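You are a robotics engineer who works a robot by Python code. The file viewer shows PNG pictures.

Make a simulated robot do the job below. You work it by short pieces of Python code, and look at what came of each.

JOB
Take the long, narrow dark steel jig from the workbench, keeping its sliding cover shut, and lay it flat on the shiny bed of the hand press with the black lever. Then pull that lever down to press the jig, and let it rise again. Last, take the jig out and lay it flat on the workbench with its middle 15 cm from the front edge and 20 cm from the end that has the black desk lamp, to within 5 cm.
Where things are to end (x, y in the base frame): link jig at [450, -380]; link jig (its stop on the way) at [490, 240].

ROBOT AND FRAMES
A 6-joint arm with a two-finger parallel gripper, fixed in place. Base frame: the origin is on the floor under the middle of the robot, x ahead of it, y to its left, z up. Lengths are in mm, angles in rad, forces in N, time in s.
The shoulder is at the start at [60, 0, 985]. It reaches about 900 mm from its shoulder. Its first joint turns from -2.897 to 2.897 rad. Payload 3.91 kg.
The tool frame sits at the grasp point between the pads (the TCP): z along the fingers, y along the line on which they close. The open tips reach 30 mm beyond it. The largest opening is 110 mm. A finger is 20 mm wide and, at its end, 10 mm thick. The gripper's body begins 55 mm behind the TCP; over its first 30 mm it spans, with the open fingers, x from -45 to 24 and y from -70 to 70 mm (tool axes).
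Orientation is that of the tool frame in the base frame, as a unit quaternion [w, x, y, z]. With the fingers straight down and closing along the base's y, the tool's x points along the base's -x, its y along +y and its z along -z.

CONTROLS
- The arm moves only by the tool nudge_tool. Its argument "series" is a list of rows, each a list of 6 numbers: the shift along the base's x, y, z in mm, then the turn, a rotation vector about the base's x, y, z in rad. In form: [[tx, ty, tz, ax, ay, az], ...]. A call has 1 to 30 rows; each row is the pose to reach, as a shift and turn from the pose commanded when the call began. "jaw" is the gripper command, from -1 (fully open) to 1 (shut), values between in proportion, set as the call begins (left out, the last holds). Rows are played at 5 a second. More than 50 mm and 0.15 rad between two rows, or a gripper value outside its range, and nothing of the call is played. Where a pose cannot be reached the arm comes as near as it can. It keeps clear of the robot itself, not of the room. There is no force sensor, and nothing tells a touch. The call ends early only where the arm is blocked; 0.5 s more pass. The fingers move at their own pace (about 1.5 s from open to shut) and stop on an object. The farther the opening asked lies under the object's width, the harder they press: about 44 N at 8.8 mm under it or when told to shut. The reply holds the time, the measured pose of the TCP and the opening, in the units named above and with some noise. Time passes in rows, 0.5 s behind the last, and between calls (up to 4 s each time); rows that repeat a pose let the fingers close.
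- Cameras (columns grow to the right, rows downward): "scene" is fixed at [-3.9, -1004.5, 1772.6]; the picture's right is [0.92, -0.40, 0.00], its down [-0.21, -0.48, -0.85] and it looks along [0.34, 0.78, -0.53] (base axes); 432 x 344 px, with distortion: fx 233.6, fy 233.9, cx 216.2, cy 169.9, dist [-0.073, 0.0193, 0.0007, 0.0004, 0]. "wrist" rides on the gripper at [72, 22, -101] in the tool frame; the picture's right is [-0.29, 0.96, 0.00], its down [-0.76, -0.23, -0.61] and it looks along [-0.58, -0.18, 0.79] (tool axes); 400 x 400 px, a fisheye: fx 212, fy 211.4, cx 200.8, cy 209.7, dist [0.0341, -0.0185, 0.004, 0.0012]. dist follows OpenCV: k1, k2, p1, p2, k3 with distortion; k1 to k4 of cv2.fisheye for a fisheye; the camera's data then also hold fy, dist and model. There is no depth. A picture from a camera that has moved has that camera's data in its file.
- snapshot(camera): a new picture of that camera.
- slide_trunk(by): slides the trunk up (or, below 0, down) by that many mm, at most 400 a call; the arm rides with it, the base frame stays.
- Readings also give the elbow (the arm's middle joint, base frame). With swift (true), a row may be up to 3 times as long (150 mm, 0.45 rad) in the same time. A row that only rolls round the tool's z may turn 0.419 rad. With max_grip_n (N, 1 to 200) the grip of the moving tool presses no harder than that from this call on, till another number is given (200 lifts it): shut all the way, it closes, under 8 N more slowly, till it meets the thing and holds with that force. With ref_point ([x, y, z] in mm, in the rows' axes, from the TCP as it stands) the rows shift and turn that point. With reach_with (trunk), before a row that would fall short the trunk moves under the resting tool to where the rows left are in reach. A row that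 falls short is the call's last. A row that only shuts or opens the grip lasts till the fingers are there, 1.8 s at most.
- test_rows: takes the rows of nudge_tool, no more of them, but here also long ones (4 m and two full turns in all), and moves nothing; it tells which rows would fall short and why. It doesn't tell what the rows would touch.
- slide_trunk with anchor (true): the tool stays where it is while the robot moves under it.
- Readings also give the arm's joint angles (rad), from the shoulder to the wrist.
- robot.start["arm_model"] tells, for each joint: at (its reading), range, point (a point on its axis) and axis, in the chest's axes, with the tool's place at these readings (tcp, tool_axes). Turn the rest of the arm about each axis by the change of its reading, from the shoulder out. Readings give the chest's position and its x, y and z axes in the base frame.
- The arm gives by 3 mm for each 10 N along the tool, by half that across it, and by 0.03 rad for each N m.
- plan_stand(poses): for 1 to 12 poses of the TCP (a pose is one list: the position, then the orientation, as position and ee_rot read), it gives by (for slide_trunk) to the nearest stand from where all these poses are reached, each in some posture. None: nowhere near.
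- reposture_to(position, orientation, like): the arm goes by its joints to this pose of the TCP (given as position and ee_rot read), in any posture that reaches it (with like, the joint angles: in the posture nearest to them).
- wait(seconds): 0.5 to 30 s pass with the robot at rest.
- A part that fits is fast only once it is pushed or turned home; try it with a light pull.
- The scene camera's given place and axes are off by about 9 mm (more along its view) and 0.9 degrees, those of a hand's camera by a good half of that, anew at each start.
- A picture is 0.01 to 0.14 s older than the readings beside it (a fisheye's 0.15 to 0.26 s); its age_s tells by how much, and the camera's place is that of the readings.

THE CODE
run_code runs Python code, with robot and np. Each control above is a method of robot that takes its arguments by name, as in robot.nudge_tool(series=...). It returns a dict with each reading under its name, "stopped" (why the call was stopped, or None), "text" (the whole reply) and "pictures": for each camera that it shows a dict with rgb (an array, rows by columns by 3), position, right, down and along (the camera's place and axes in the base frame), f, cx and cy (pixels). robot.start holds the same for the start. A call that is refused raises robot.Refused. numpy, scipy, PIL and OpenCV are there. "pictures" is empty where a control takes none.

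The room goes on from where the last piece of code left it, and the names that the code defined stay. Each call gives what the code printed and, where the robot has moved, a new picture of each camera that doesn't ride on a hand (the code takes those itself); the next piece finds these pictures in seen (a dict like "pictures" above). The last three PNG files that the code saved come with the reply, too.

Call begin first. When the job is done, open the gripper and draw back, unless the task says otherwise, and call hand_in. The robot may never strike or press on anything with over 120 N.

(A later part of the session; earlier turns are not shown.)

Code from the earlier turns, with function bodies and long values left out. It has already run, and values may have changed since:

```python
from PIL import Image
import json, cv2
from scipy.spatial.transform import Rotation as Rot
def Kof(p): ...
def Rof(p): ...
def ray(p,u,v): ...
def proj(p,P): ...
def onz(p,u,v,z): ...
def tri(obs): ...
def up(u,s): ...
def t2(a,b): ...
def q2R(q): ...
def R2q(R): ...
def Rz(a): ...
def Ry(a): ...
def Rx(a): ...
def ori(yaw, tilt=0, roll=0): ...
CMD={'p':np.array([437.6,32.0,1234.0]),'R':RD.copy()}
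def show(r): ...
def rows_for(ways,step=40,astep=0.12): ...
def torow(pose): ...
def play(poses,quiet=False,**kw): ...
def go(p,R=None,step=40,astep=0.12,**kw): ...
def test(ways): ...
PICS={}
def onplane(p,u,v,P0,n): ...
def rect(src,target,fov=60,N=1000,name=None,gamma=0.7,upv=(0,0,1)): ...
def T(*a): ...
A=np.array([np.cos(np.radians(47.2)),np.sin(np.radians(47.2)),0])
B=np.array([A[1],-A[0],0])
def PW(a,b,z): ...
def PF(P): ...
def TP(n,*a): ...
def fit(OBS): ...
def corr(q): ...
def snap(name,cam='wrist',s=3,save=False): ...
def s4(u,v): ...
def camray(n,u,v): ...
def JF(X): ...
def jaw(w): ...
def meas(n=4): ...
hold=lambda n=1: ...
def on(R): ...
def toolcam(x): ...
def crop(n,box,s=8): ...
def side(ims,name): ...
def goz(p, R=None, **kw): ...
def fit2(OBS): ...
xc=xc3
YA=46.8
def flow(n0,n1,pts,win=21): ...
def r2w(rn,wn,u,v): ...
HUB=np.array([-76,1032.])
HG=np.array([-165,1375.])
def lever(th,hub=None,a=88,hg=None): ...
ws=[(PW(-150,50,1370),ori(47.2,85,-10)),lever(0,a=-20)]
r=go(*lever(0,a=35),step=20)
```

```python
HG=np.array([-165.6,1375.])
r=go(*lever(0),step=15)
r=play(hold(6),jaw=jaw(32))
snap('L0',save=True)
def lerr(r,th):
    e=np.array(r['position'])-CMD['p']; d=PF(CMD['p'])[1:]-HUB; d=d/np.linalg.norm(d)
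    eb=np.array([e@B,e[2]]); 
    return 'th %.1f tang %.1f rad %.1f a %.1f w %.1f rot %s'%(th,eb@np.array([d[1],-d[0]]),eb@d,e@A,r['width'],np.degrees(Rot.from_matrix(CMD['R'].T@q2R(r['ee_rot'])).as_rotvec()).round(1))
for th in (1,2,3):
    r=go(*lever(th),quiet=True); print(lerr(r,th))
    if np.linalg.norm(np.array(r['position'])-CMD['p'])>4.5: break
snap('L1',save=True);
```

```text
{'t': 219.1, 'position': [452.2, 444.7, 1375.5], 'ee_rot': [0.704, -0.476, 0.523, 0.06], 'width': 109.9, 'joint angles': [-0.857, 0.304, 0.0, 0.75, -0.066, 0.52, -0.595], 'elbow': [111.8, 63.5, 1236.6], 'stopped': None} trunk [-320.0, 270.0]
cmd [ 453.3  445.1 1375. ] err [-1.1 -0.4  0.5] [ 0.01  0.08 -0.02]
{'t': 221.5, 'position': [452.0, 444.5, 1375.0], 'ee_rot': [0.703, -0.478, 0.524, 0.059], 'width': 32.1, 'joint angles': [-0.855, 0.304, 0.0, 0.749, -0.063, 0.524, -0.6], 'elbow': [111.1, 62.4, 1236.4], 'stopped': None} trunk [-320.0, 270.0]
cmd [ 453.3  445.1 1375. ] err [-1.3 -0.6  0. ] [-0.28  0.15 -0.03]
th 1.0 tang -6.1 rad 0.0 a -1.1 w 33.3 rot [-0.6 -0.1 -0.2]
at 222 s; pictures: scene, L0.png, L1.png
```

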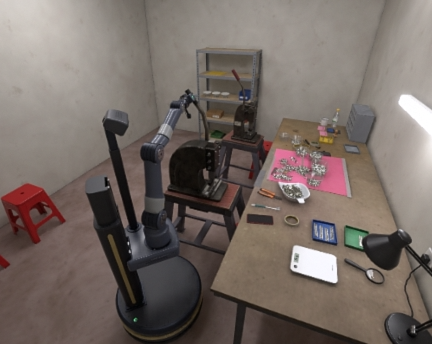

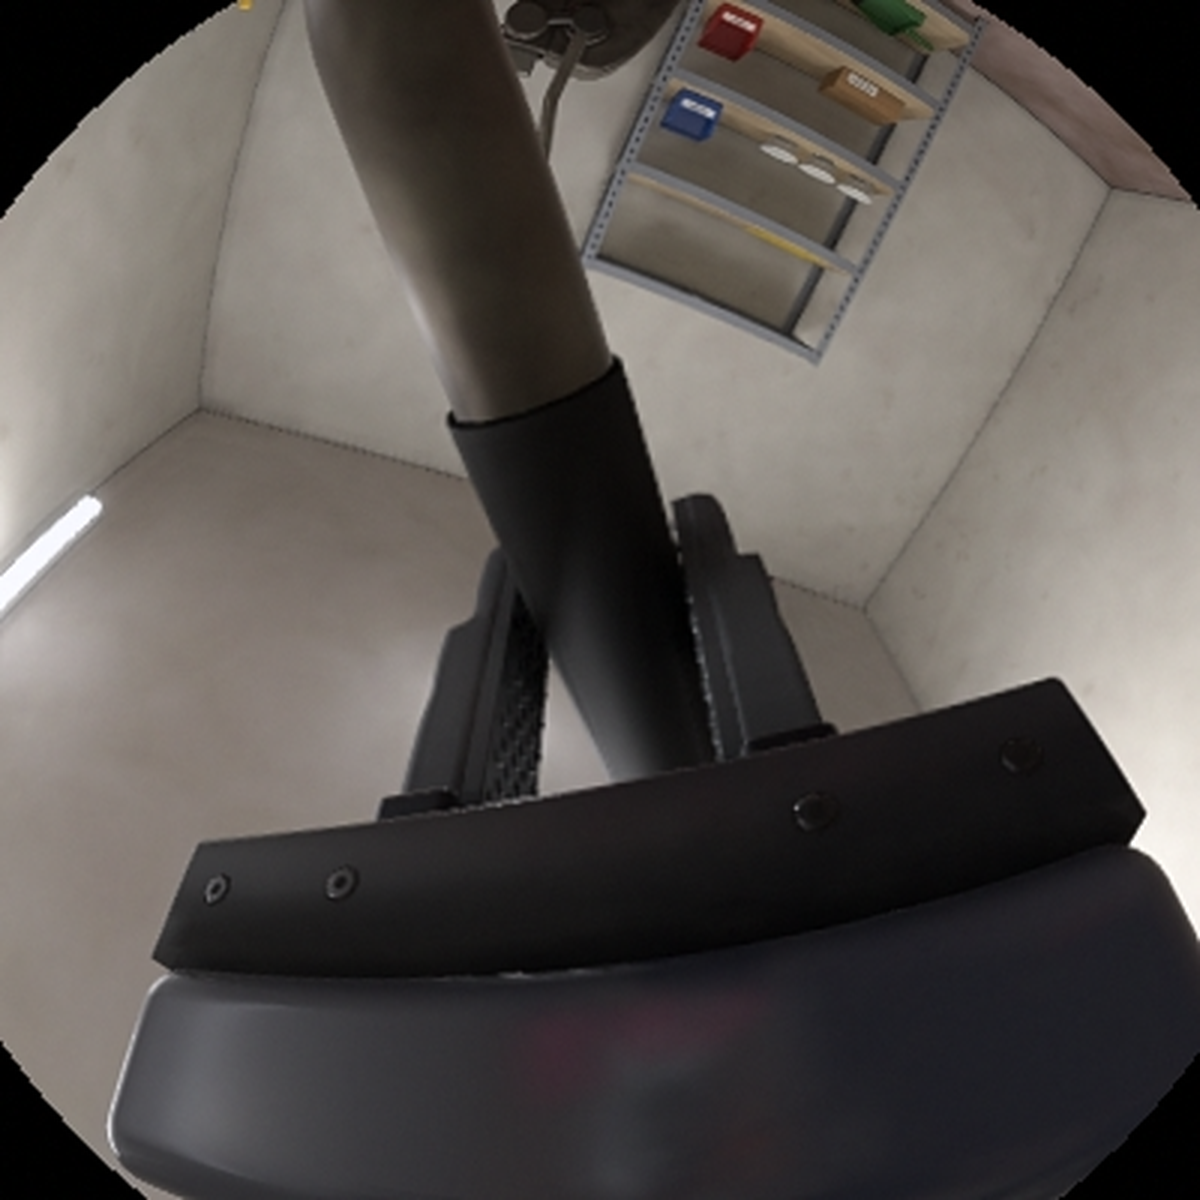

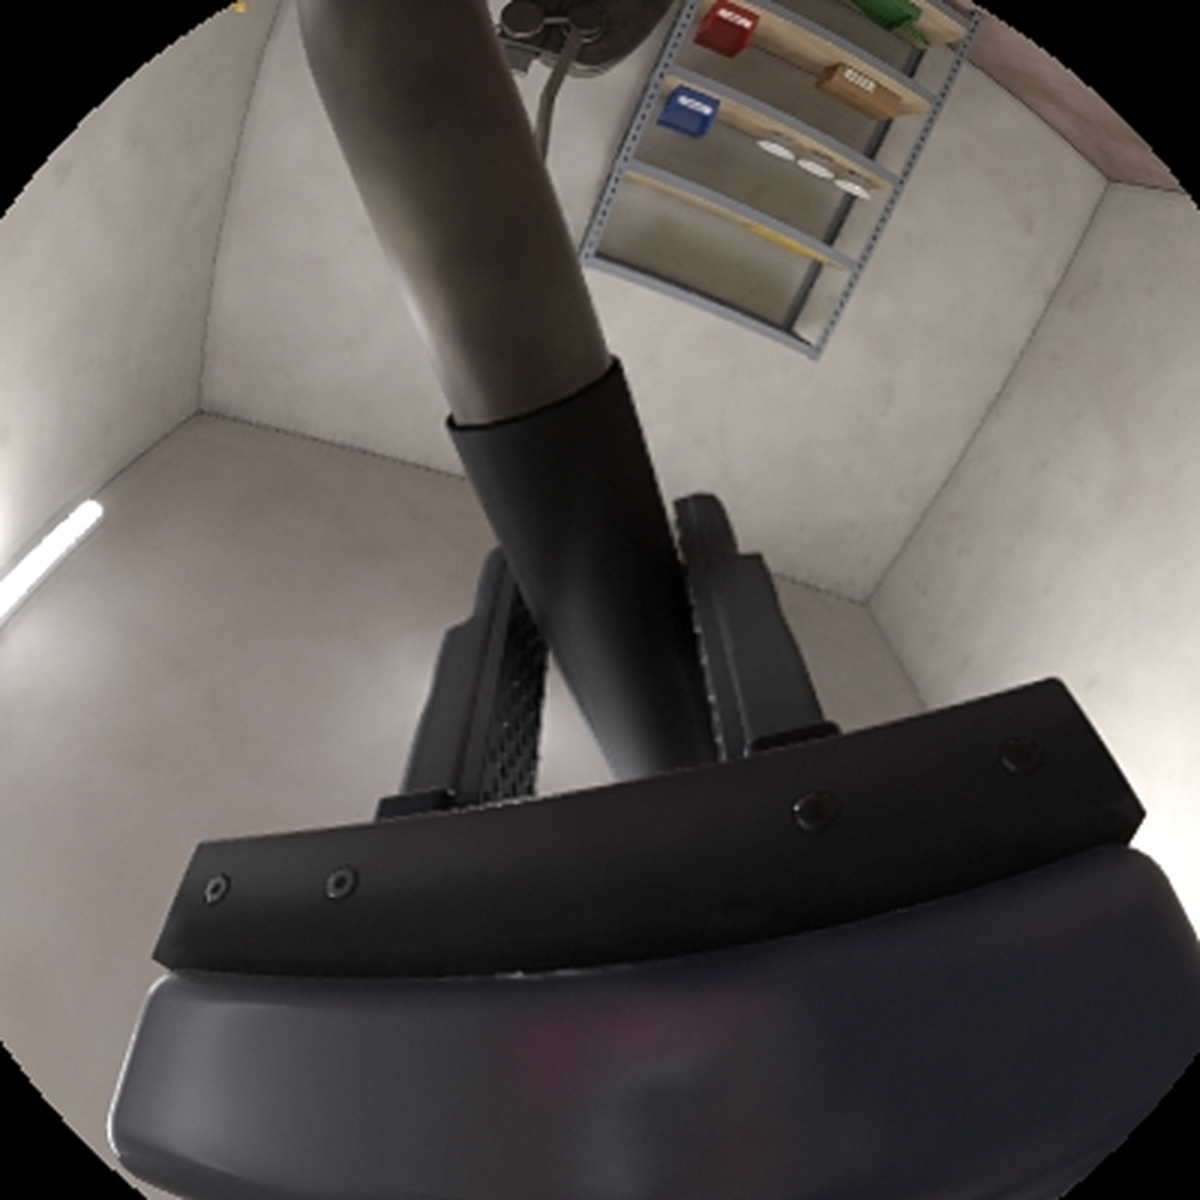

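```python
for th in (0,-1,-2,-3):
    r=go(*lever(th),quiet=True); print(lerr(r,th))
    if np.linalg.norm(np.array(r['position'])-CMD['p'])>5.5: break
snap('L2',save=True);
```

```text
th 0.0 tang 0.4 rad -0.5 a -0.1 w 32.1 rot [-0.2 -0.  -0.1]
th -1.0 tang 3.6 rad 0.6 a -2.0 w 32.1 rot [0.2 0.2 0. ]
th -2.0 tang 2.4 rad 1.0 a -1.1 w 32.0 rot [ 0.5 -0.1  0.3]
th -3.0 tang 3.1 rad 0.0 a -1.2 w 32.0 rot [0.  0.  0.2]
at 225 s; pictures: scene, L2.png
```

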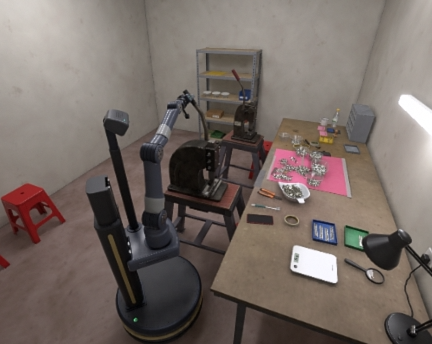

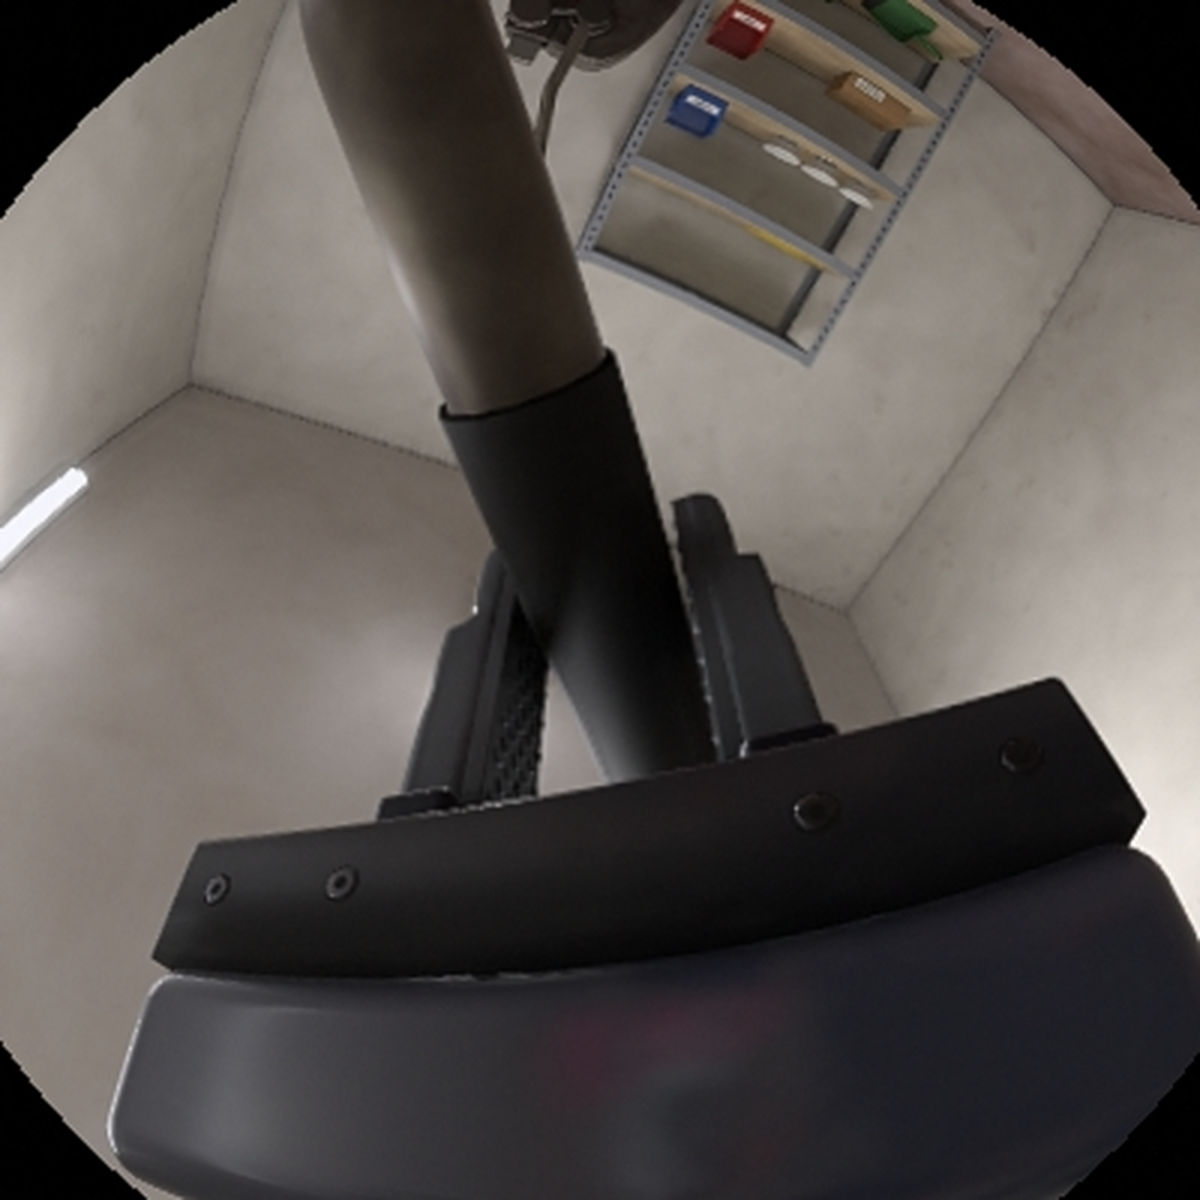

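```python
test([lever(t) for t in range(-10,-101,-10)])
cp=[(up(443,3),up(412,3)),(up(612,3),up(355,3))]
def handle(n):
    f=np.array(flow('L2',n,cp,win=15)); uv=np.array(cp)+f
    c=toolcam(xc); d=[ray(c,*x)[1] for x in uv]; ang=np.arccos(d[0]@d[1]); m=d[0]+d[1]; m/=np.linalg.norm(m)
    return (c['position']+m*14.5/np.sin(ang/2)).round(1)
print(handle('L0'),handle('L1'),handle('L2'))
LOG=[]
def pull(ths,lim=6.5):
    for th in ths:
        r=go(*lever(th),quiet=True,step=10); n='L%.1f'%th; snap(n); h=handle(n); print(lerr(r,th),h)
        LOG.append((th,np.array(r['position']),q2R(r['ee_rot']),h))
        if np.linalg.norm(np.array(r['position'])-CMD['p'])>lim or r['stopped']: break
    return r
r=pull(np.arange(-5,-22,-2))
print(r['joint angles'])
def sc(n,box=(160,70,250,215),s=7):
    fr=[robot.snapshot(camera='scene')['pictures']['scene'] for _ in range(3)]
    q=dict(fr[0]); q['rgb']=np.mean([f['rgb'] for f in fr],0).astype(np.uint8); PICS[n]=q
    return crop(n,box,s)
side([crop('S1',(160,70,250,215),7),sc('sA')],'c.png')
```

```text
every row is in reach
[ 26.7 -12.5   3.8] [ 26.6 -12.6   3.4] [ 28.1 -13.3   4.2]
th -5.0 tang 3.3 rad 0.7 a -1.2 w 32.1 rot [ 0.2 -0.3  0.1] [ 28.4 -13.2   4.5]
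th -7.0 tang 3.5 rad 1.2 a -0.4 w 32.1 rot [ 0.4 -0.   0.5] [ 28.6 -13.4   4.7]
th -9.0 tang 2.9 rad 0.6 a -0.9 w 32.0 rot [0.5 0.  0.5] [ 28.6 -13.1   4.6]
th -11.0 tang 2.9 rad 2.0 a -0.7 w 32.0 rot [0.1 0.1 0.2] [ 28.9 -13.1   5.1]
th -13.0 tang 1.9 rad 2.3 a -1.4 w 32.0 rot [ 0.2 -0.1  0.3] [ 29.4 -13.4   5.2]
th -15.0 tang 2.8 rad 2.0 a -0.2 w 32.1 rot [0.4 0.1 0.1] [ 29.3 -13.2   5.6]
th -17.0 tang 1.8 rad 1.6 a -0.5 w 32.0 rot [ 0.2 -0.1  0.2] [ 29.4 -13.4   5.7]
th -19.0 tang 2.2 rad 0.8 a -1.5 w 32.1 rot [ 0.3 -0.1  0. ] [ 29.2 -13.3   5.9]
th -21.0 tang 2.0 rad 1.0 a -1.3 w 32.0 rot [0.6 0.2 0.3] [ 29.  -13.4   6.4]
[-1.148, 0.305, 0.0, 0.92, -0.803, 0.466, -0.272]
at 231 s; pictures: scene, c.png
```

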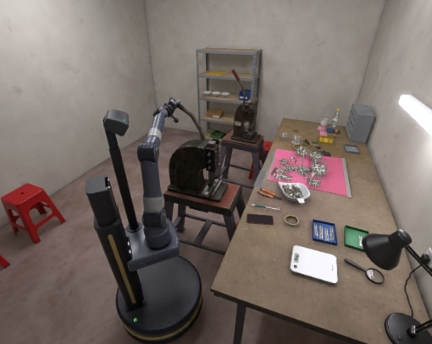

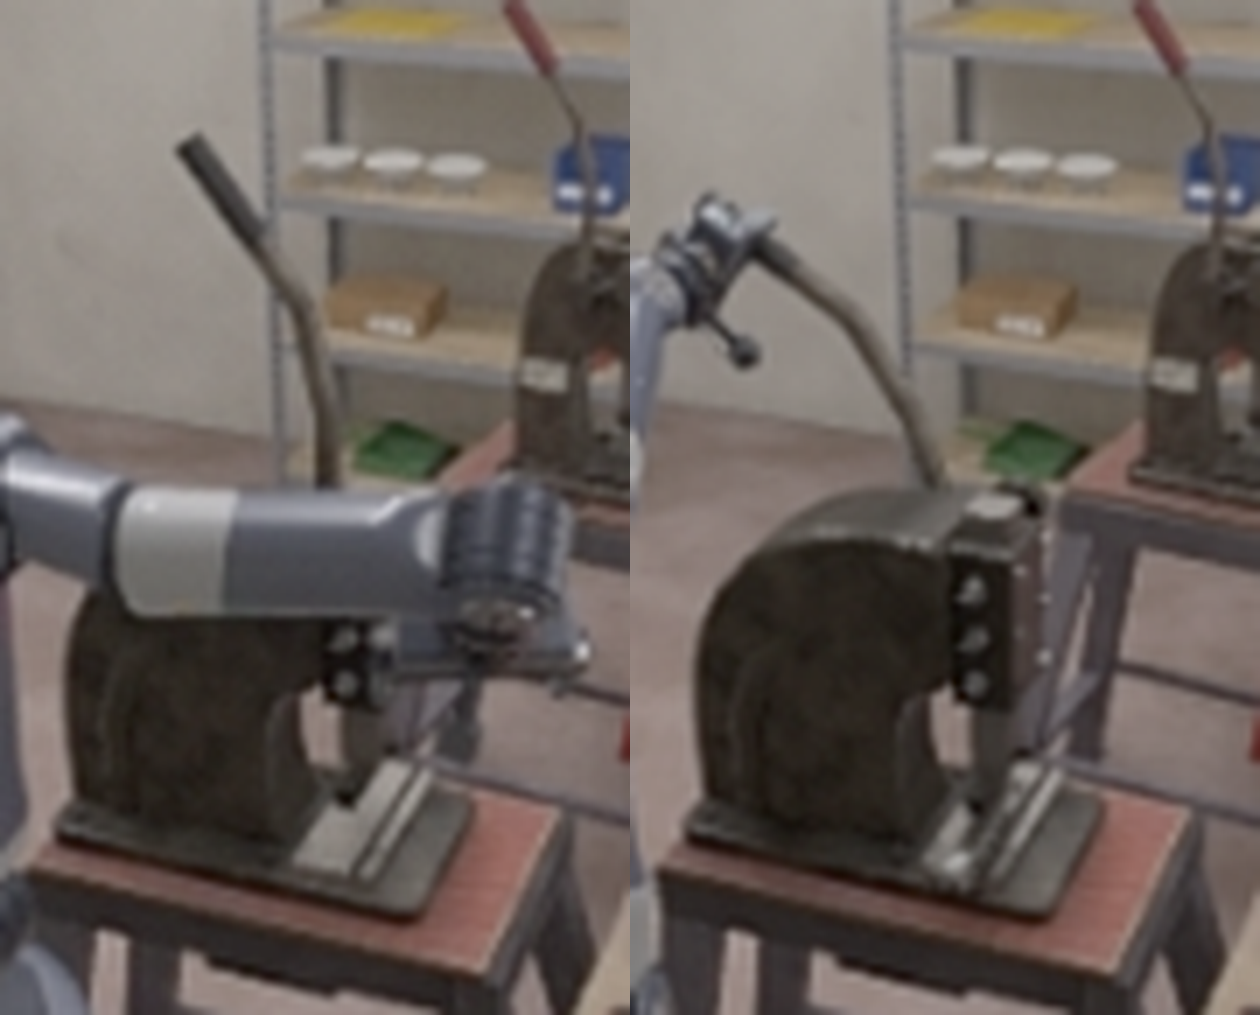

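```python
r=pull(np.arange(-22.5,-50,-1.5))
print(r['joint angles'],r['elbow'])
side([crop('sA',(180,125,240,205),11),sc('sB',(180,125,240,205),11)],'c.png')
snap('L3',save=True);
```

```text
th -22.5 tang 4.4 rad 0.8 a -1.8 w 32.1 rot [-0.1 -0.2  0.1] [ 29.1 -13.1   6.1]
th -24.0 tang 2.8 rad -0.1 a -1.4 w 32.0 rot [ 0.2 -0.3  0.1] [ 29.4 -13.2   6.3]
th -25.5 tang 3.4 rad 0.9 a -2.4 w 32.1 rot [0.1 0.1 0. ] [ 38.7   3.4 -39.5]
th -27.0 tang 3.0 rad 0.9 a -2.0 w 32.0 rot [0.2 0.2 0. ] [ 29.5 -13.5   6.8]
th -28.5 tang 2.3 rad 1.3 a -2.3 w 32.0 rot [ 0.1 -0.2  0.2] [ 39.1   3.5 -40.1]
th -30.0 tang 2.7 rad 0.9 a -0.4 w 32.0 rot [ 0.3 -0.1  0.1] [ 37.7   3.3 -38.2]
th -31.5 tang 2.1 rad -0.2 a -1.7 w 32.1 rot [ 0.4  0.  -0. ] [ 37.4   3.3 -37.8]
th -33.0 tang 2.9 rad 1.4 a -1.3 w 32.0 rot [0.1 0.3 0.1] [ 37.    3.2 -37.3]
th -34.5 tang 2.0 rad 1.3 a -1.6 w 32.0 rot [0.3 0.1 0.4] [ 36.8   3.2 -37.1]
th -36.0 tang 1.4 rad 0.5 a -0.7 w 32.0 rot [0.3 0.  0.1] [ 36.6   3.2 -36.9]
th -37.5 tang 2.1 rad 0.2 a -1.5 w 32.1 rot [ 0.2 -0.2  0. ] [ 36.6   3.2 -36.7]
th -39.0 tang 3.2 rad 0.9 a -1.8 w 32.1 rot [ 0.4 -0.1  0.1] [ 36.3   3.2 -36.3]
th -40.5 tang 3.5 rad 0.3 a -0.6 w 32.0 rot [0.5 0.1 0.2] [ 36.4   3.2 -36.4]
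th -42.0 tang 2.8 rad 1.7 a -0.1 w 32.0 rot [0.1 0.1 0.1] [ 32.3   2.  -33.5]
th -43.5 tang 3.6 rad -0.1 a -0.3 w 32.0 rot [0.5 0.1 0.3] [ 31.7   1.8 -33.1]
th -45.0 tang 2.8 rad 1.0 a 0.0 w 32.0 rot [0.1 0.3 0. ] [ 32.    1.9 -33.5]
th -46.5 tang 2.7 rad 0.9 a -1.0 w 32.0 rot [0.2 0.3 0.1] [ 29.5   1.3 -31.5]
th -48.0 tang 2.6 rad 1.7 a -2.0 w 32.1 rot [ 0.2 -0.   0.2] [ 32.    1.9 -33.8]
th -49.5 tang 2.9 rad -0.3 a -1.7 w 32.1 rot [ 0.4 -0.1  0.2] [ 29.2   1.2 -31.3]
[-1.382, 0.417, 0.0, 1.173, -1.614, 0.56, 0.105] [85.4, 116.9, 1223.5]
at 242 s; pictures: scene, c.png, L3.png
```

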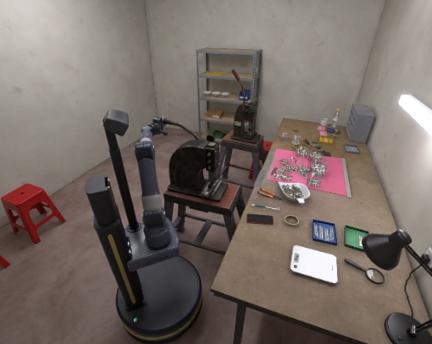

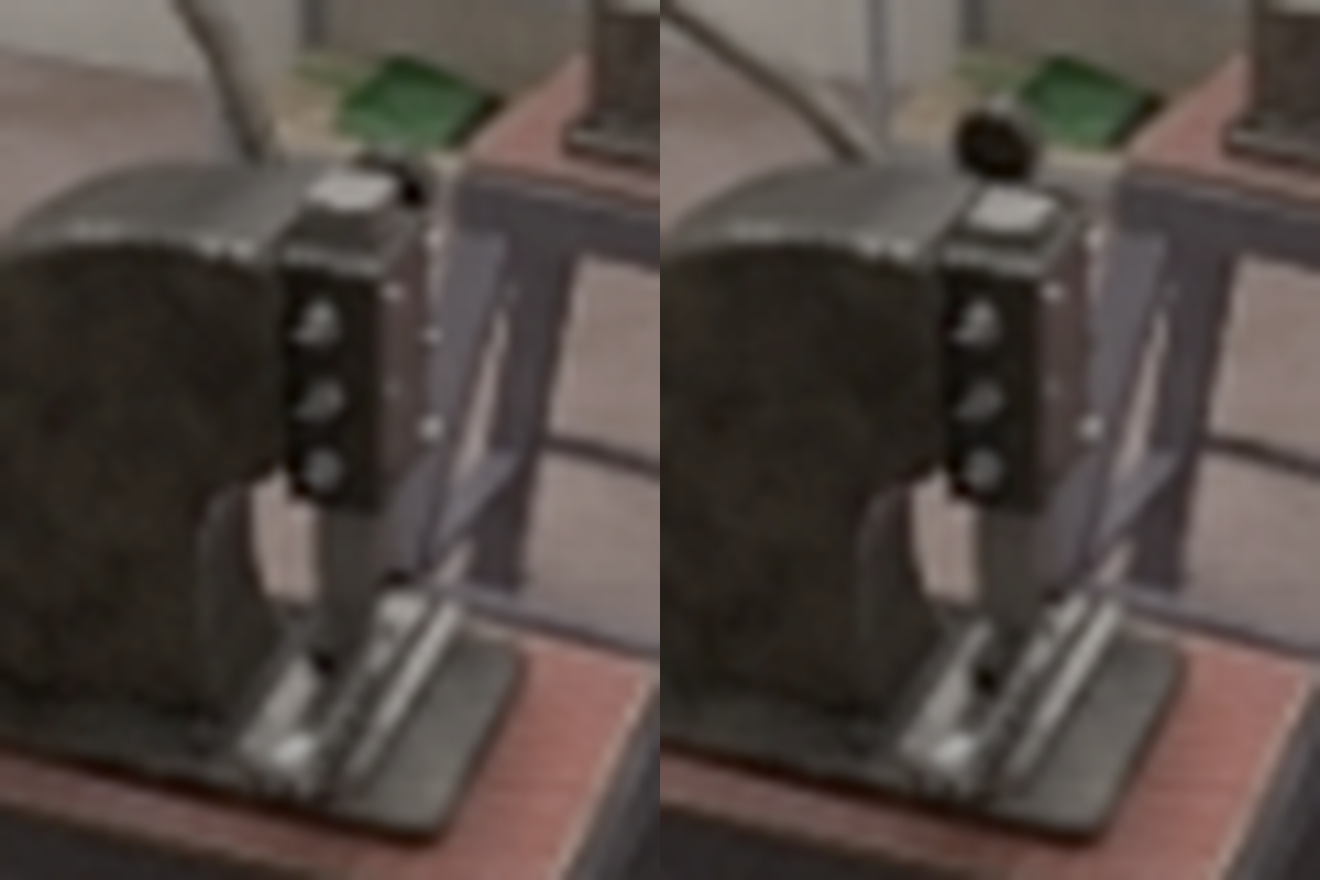

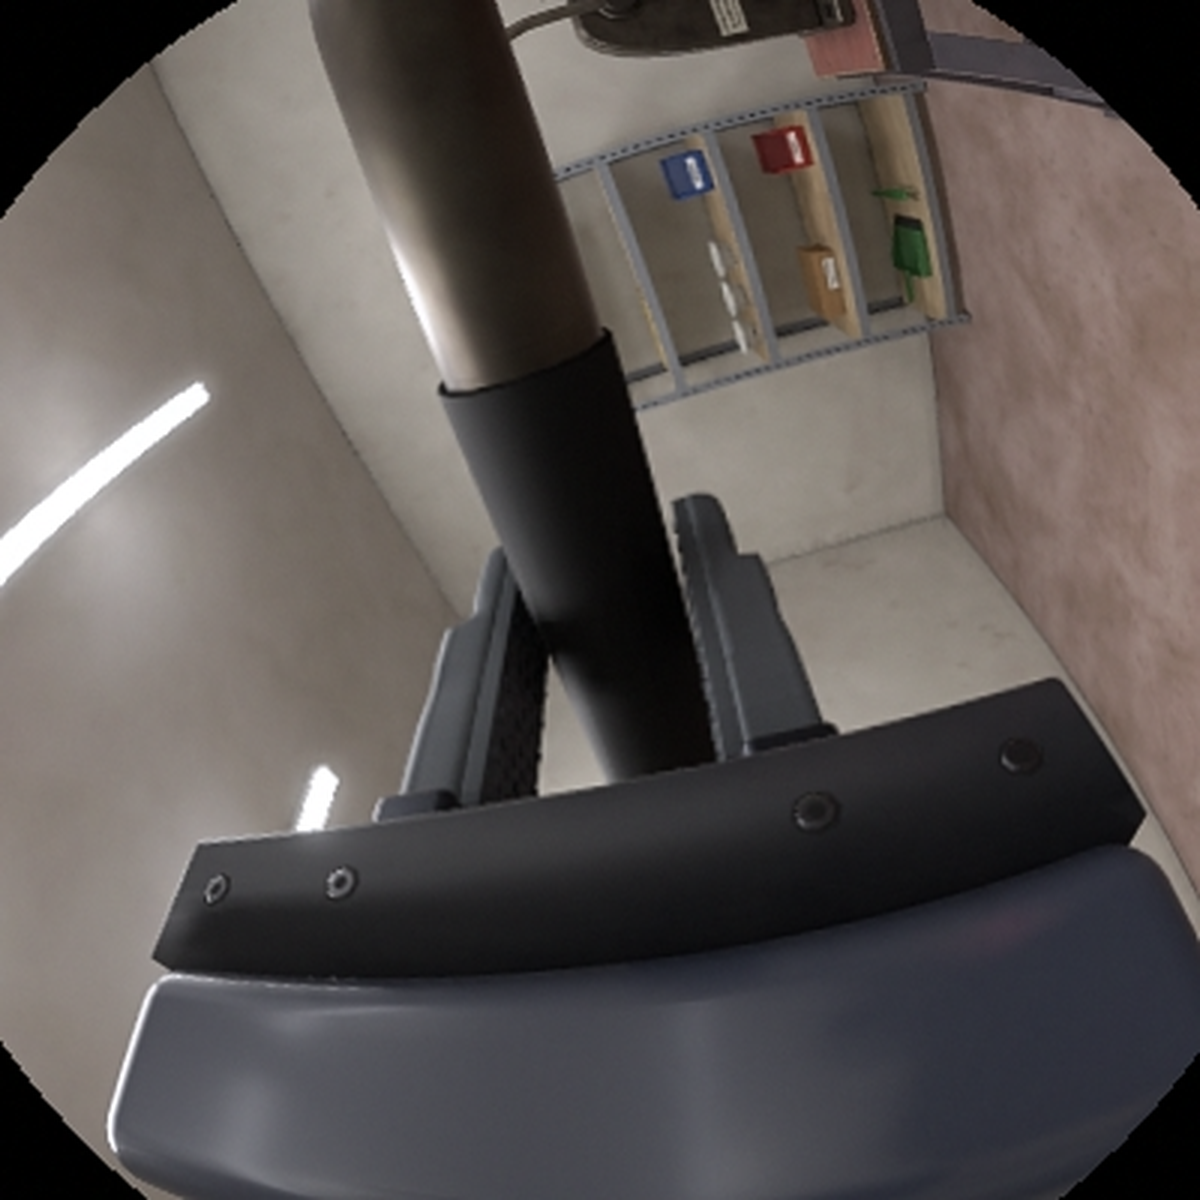

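```python
def pull(ths,lim=6.5):
    for th in ths:
        r=go(*lever(th),quiet=True,step=10); print(lerr(r,th))
        if np.linalg.norm(np.array(r['position'])-CMD['p'])>lim or r['stopped'] or r['width']>34.5: break
    return r,th
r,TH=pull(np.arange(-50.5,-72,-1.0))
print(r['joint angles'],r['elbow'])
side([crop('sB',(180,125,240,205),11),sc('sC',(180,125,240,205),11)],'c.png')
snap('L4',save=True);
```

```text
th -50.5 tang 2.8 rad -0.7 a -0.8 w 32.1 rot [0.1 0.1 0. ]
th -51.5 tang 2.8 rad -0.2 a -1.5 w 32.0 rot [0.1 0.1 0.2]
th -52.5 tang 2.2 rad 1.4 a -0.6 w 32.0 rot [0.2 0.2 0.1]
th -53.5 tang 2.6 rad -0.2 a -1.9 w 32.0 rot [0.2 0.2 0. ]
th -54.5 tang 2.3 rad 0.2 a -2.3 w 32.0 rot [0.2 0.2 0.2]
th -55.5 tang 3.0 rad 0.6 a -1.8 w 32.0 rot [0.4 0.2 0. ]
th -56.5 tang 3.5 rad 0.3 a -1.0 w 32.0 rot [ 0.4 -0.2  0.2]
th -57.5 tang 2.9 rad -1.2 a -2.0 w 32.1 rot [ 0.4 -0.   0. ]
th -58.5 tang 2.5 rad 2.3 a -1.2 w 32.0 rot [ 0.2 -0.   0.1]
th -59.5 tang 2.3 rad 0.5 a -0.9 w 32.0 rot [0.1 0.1 0.1]
th -60.5 tang 2.2 rad -0.3 a -1.1 w 32.1 rot [ 0.  -0.1 -0. ]
th -61.5 tang 3.0 rad 0.2 a -1.3 w 32.0 rot [ 0.1 -0.  -0. ]
th -62.5 tang 2.9 rad 0.1 a -2.0 w 32.0 rot [0.2 0.1 0.1]
th -63.5 tang 3.7 rad 0.7 a -1.8 w 32.1 rot [0.2 0.1 0.1]
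th -64.5 tang 2.8 rad -0.3 a -1.5 w 32.1 rot [ 0.3 -0.  -0.1]
th -65.5 tang 3.1 rad -0.3 a -2.5 w 32.5 rot [ 0.2 -0.   0.1]
th -66.5 tang 4.2 rad 0.3 a -0.7 w 32.1 rot [ 0.4 -0.   0.2]
th -67.5 tang 3.6 rad -0.1 a -0.4 w 32.2 rot [ 0.4 -0.1  0.1]
th -68.5 tang 2.6 rad 0.3 a -2.1 w 32.8 rot [ 0.3 -0.1  0.1]
th -69.5 tang 3.2 rad 1.1 a -1.4 w 32.8 rot [ 0.4 -0.1  0.1]
th -70.5 tang 4.6 rad 0.7 a -2.4 w 32.8 rot [0.6 0.  0.3]
!! t: 255.1
position: [259.1, 623.1, 1064.0]
ee_rot: [-0.612, 0.688, -0.147, 0.362]
width: 33.3
joint angles: [-1.443, 0.565, 0.0, 1.351, -2.028, 0.702, 0.241]
elbow: [81.1, 169.5, 1200.5]
joints allow a turn about the tool's z of: [2.793, -3.142]
trunk travel left (down, up): [-320.0, 270.0]
chest position: [-0.3, -0.3, 880.6]
chest axes: [[1.0, -0.0001, 0.0005], [0.0001, 1.0, -0.0006], [-0.0005, 0.0006, 1.0]] err 8.268508933697818
th -71.5 tang 8.2 rad -0.1 a -1.3 w 33.3 rot [0.6 0.1 0.5]
[-1.443, 0.565, 0.0, 1.351, -2.028, 0.702, 0.241] [81.1, 169.5, 1200.5]
at 255 s; pictures: scene, c.png, L4.png
```

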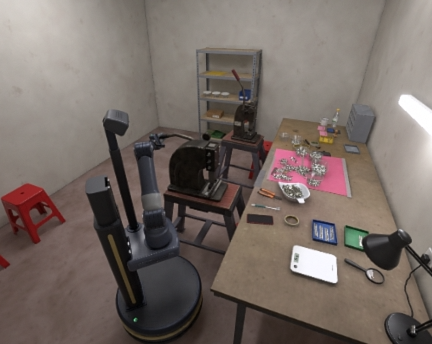

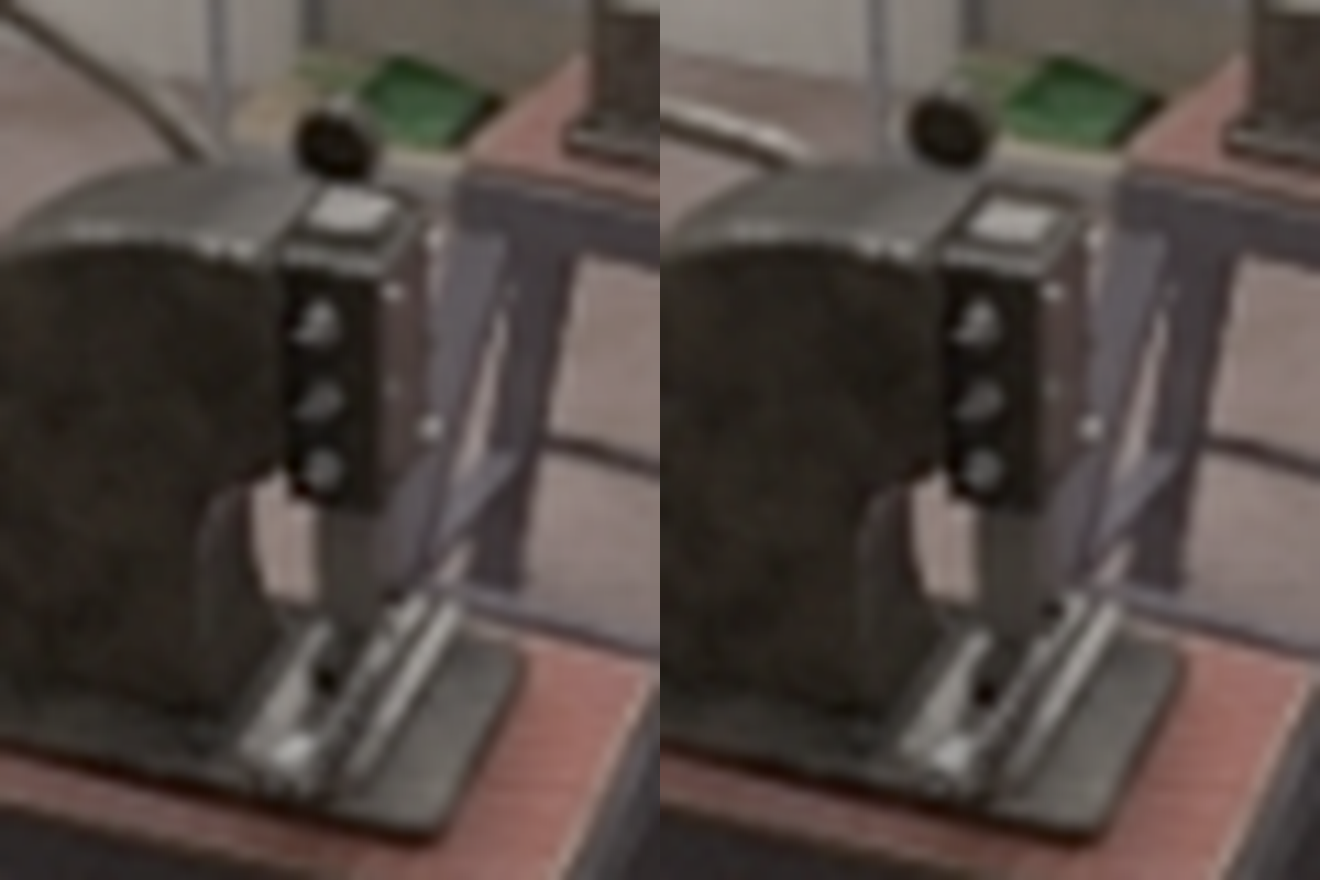

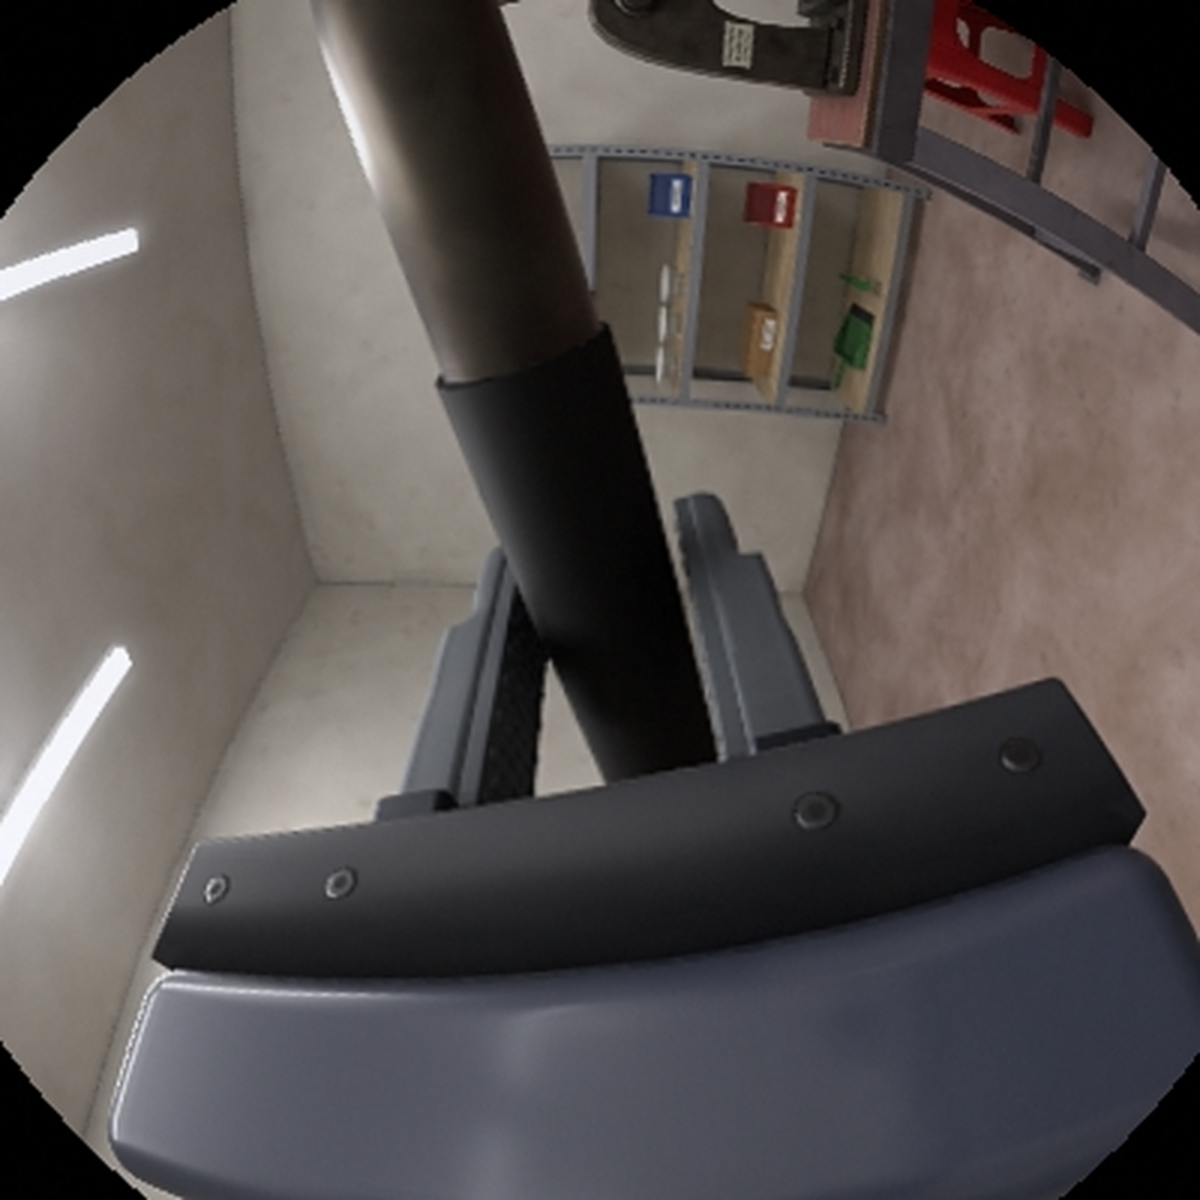

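```python
r=go(*lever(-71.9),quiet=True); print(lerr(r,-71.9),r['position'])
r=robot.wait(seconds=1.0); print(lerr(r,-71.9),r['position'])
def prof(n):
    g=PICS[n]['rgb'].astype(float).mean(2); sub=g[136:149,210:214].mean(1); w=np.clip(sub-np.percentile(sub,55),0,None); return (w*np.arange(136,149)).sum()/w.sum()
sc('sD')
print([round(prof(n),2) for n in ('sA','sB','sC','sD')], proj(PICS['sD'],PW(11,-4,1132)),proj(PICS['sD'],PW(11,-4,1100)))
```

```text
!! t: 255.5
position: [259.1, 624.6, 1061.9]
ee_rot: [-0.611, 0.687, -0.148, 0.364]
width: 33.3
joint angles: [-1.443, 0.567, 0.0, 1.353, -2.032, 0.707, 0.243]
elbow: [80.7, 168.6, 1205.5]
joints allow a turn about the tool's z of: [2.793, -3.142]
trunk travel left (down, up): [-320.0, 270.0]
chest position: [-0.2, -0.1, 880.6]
chest axes: [[1.0, 0.0, 0.0004], [0.0, 1.0, -0.0007], [-0.0004, 0.0007, 1.0]] err 8.50911352823538
th -71.9 tang 8.5 rad 0.7 a -0.2 w 33.3 rot [0.6 0.4 0.8] [259.1, 624.6, 1061.9]
th -71.9 tang 8.4 rad 0.7 a -0.2 w 33.3 rot [0.6 0.4 0.8] [259.1, 624.6, 1061.8]
[np.float64(141.34), np.float64(143.93), np.float64(143.28), np.float64(143.36)] [[211.10479247 140.79760842]] [[211.1589289 145.2519975]]
at 257 s; pictures: scene
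```

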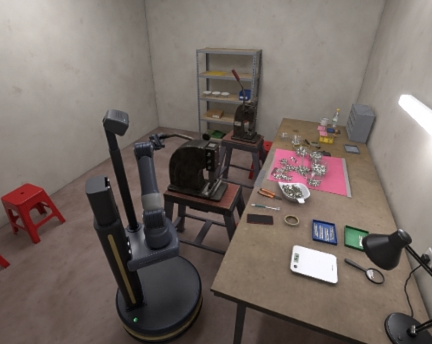

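```python
def levpos(n):
    g=PICS[n]['rgb'].astype(float).mean(2); out=[]
    for c0 in (172,176,180,184):
        sub=g[128:143,c0:c0+3].mean(1); out.append(sub)
    return np.array(out)
def vshift(n0,n1,box=(170,128,186,142)):
    a=PICS[n0]['rgb'].astype(np.float32).mean(2);b=PICS[n1]['rgb'].astype(np.float32).mean(2)
    b*=a[100:200,150:260].mean()/b[100:200,150:260].mean()
    best=[]
    for s in np.arange(-1.5,1.51,0.05):
        bb=cv2.warpAffine(b,np.float32([[1,0,0],[0,1,-s]]),b.shape[::-1],flags=cv2.INTER_CUBIC)
        best.append((((a-bb)[box[1]:box[3],box[0]:box[2]]**2).mean(),round(float(s),2)))
    return min(best)
print(vshift('sC','sD'))
r=go(*lever(-72.4),quiet=True); print(lerr(r,-72.4),r['position'])
sc('sE'); print(vshift('sD','sE'),vshift('sC','sE'))
side([crop(n,(140,120,240,205),8) for n in ('sC','sE')],'c.png')
```

```text
(np.float32(3.07312), 0.1)
!! t: 256.9
position: [258.5, 623.0, 1063.0]
ee_rot: [-0.611, 0.686, -0.147, 0.366]
width: 33.9
joint angles: [-1.445, 0.571, 0.0, 1.353, -2.039, 0.714, 0.25]
elbow: [82.0, 169.6, 1203.5]
joints allow a turn about the tool's z of: [2.793, -3.142]
trunk travel left (down, up): [-320.0, 270.0]
chest position: [-0.3, -0.2, 880.6]
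chest axes: [[1.0, 0.0, 0.0004], [0.0, 1.0, -0.0006], [-0.0004, 0.0006, 1.0]] err 12.836005270700424
th -72.4 tang 12.7 rad 0.0 a -1.8 w 33.9 rot [0.7 0.5 1.1] [258.5, 623.0, 1063.0]
(np.float32(1.1824992), 0.05) (np.float32(4.5037713), 0.15)
at 257 s; pictures: scene, c.png
```

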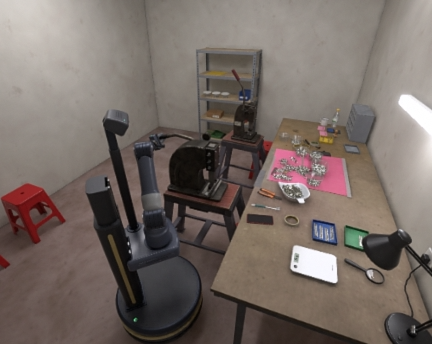

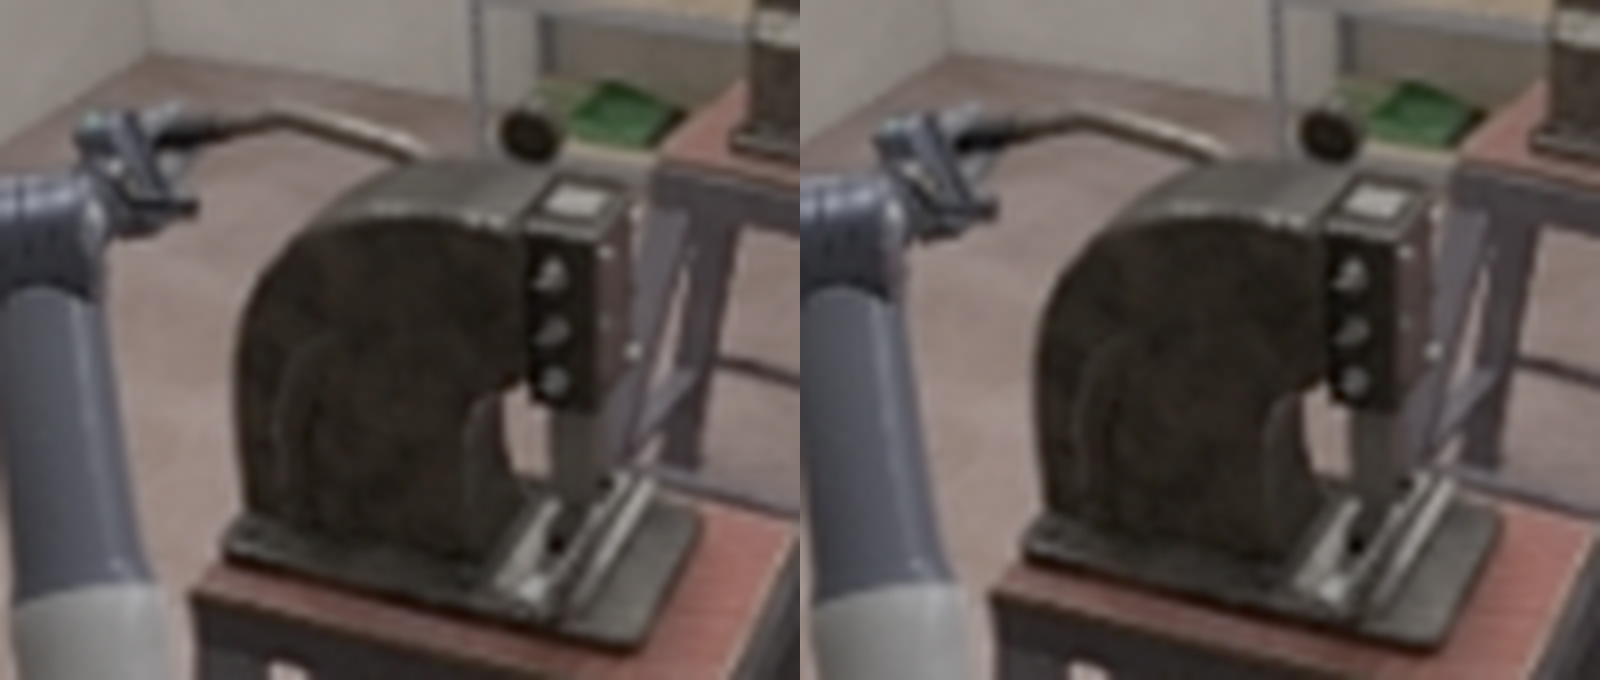

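```python
r=play([lever(t) for t in list(np.arange(-71,-37,2.0))]); print(lerr(r,-39))
r=play([lever(t) for t in list(np.arange(-37,-3,2.0))+[-3.5,-2.5,-1.5,-0.8,-0.2]]); print(lerr(r,0))
r=play(hold(5),jaw=jaw(90))
r=go(*lever(0,a=-20),step=20)
snap('w50'); rect('w50',PW(84,-165,1375),70,name='r50');
side([Image.fromarray(PICS[n]['rgb']).resize((700,700)) for n in ('r48','r50')],'c.png')
```

```text
{'t': 260.8, 'position': [309.0, 575.6, 1244.8], 'ee_rot': [0.685, -0.623, 0.333, -0.178], 'width': 32.3, 'joint angles': [-1.318, 0.365, 0.0, 1.075, -1.339, 0.508, -0.03], 'elbow': [83.8, 98.8, 1232.6], 'stopped': None} trunk [-320.0, 270.0]
cmd [ 309.6  578.2 1242.2] err [-0.6 -2.6  2.6] [ 0.12 -0.03  0.11]
th -39.0 tang 2.9 rad 0.5 a -2.3 w 32.3 rot [ 0.1 -0.1  0.1]
{'t': 265.8, 'position': [450.9, 444.9, 1375.0], 'ee_rot': [0.705, -0.478, 0.522, 0.055], 'width': 31.8, 'joint angles': [-0.862, 0.302, 0.0, 0.752, -0.082, 0.52, -0.59], 'elbow': [113.4, 61.7, 1234.3], 'stopped': None} trunk [-320.0, 270.0]
cmd [ 452.4  445.9 1374.7] err [-1.5 -1.   0.3] [-0.26 -0.2  -0.26]
th 0.0 tang -0.3 rad 0.4 a -1.8 w 31.8 rot [ 0.2  0.2 -0.3]
{'t': 267.5, 'position': [451.8, 444.3, 1374.9], 'ee_rot': [0.704, -0.476, 0.524, 0.058], 'width': 90.1, 'joint angles': [-0.86, 0.304, 0.0, 0.75, -0.08, 0.52, -0.586], 'elbow': [113.4, 61.7, 1234.3], 'stopped': None} trunk [-320.0, 270.0]
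cmd [ 452.4  445.9 1374.7] err [-0.6 -1.6  0.2] [ 0.02  0.2  -0.24]
{'t': 269.2, 'position': [378.2, 364.3, 1374.9], 'ee_rot': [0.704, -0.476, 0.523, 0.058], 'width': 90.1, 'joint angles': [-0.871, -0.005, 0.0, 1.086, -0.106, 0.496, -0.562], 'elbow': [39.7, -26.4, 1244.4], 'stopped': None} trunk [-320.0, 270.0]
cmd [ 379.9  365.8 1375. ] err [-1.7 -1.5 -0.1] [-0.11 -0.03 -0.18]
at 269 s; pictures: scene, r50.png, c.png
```

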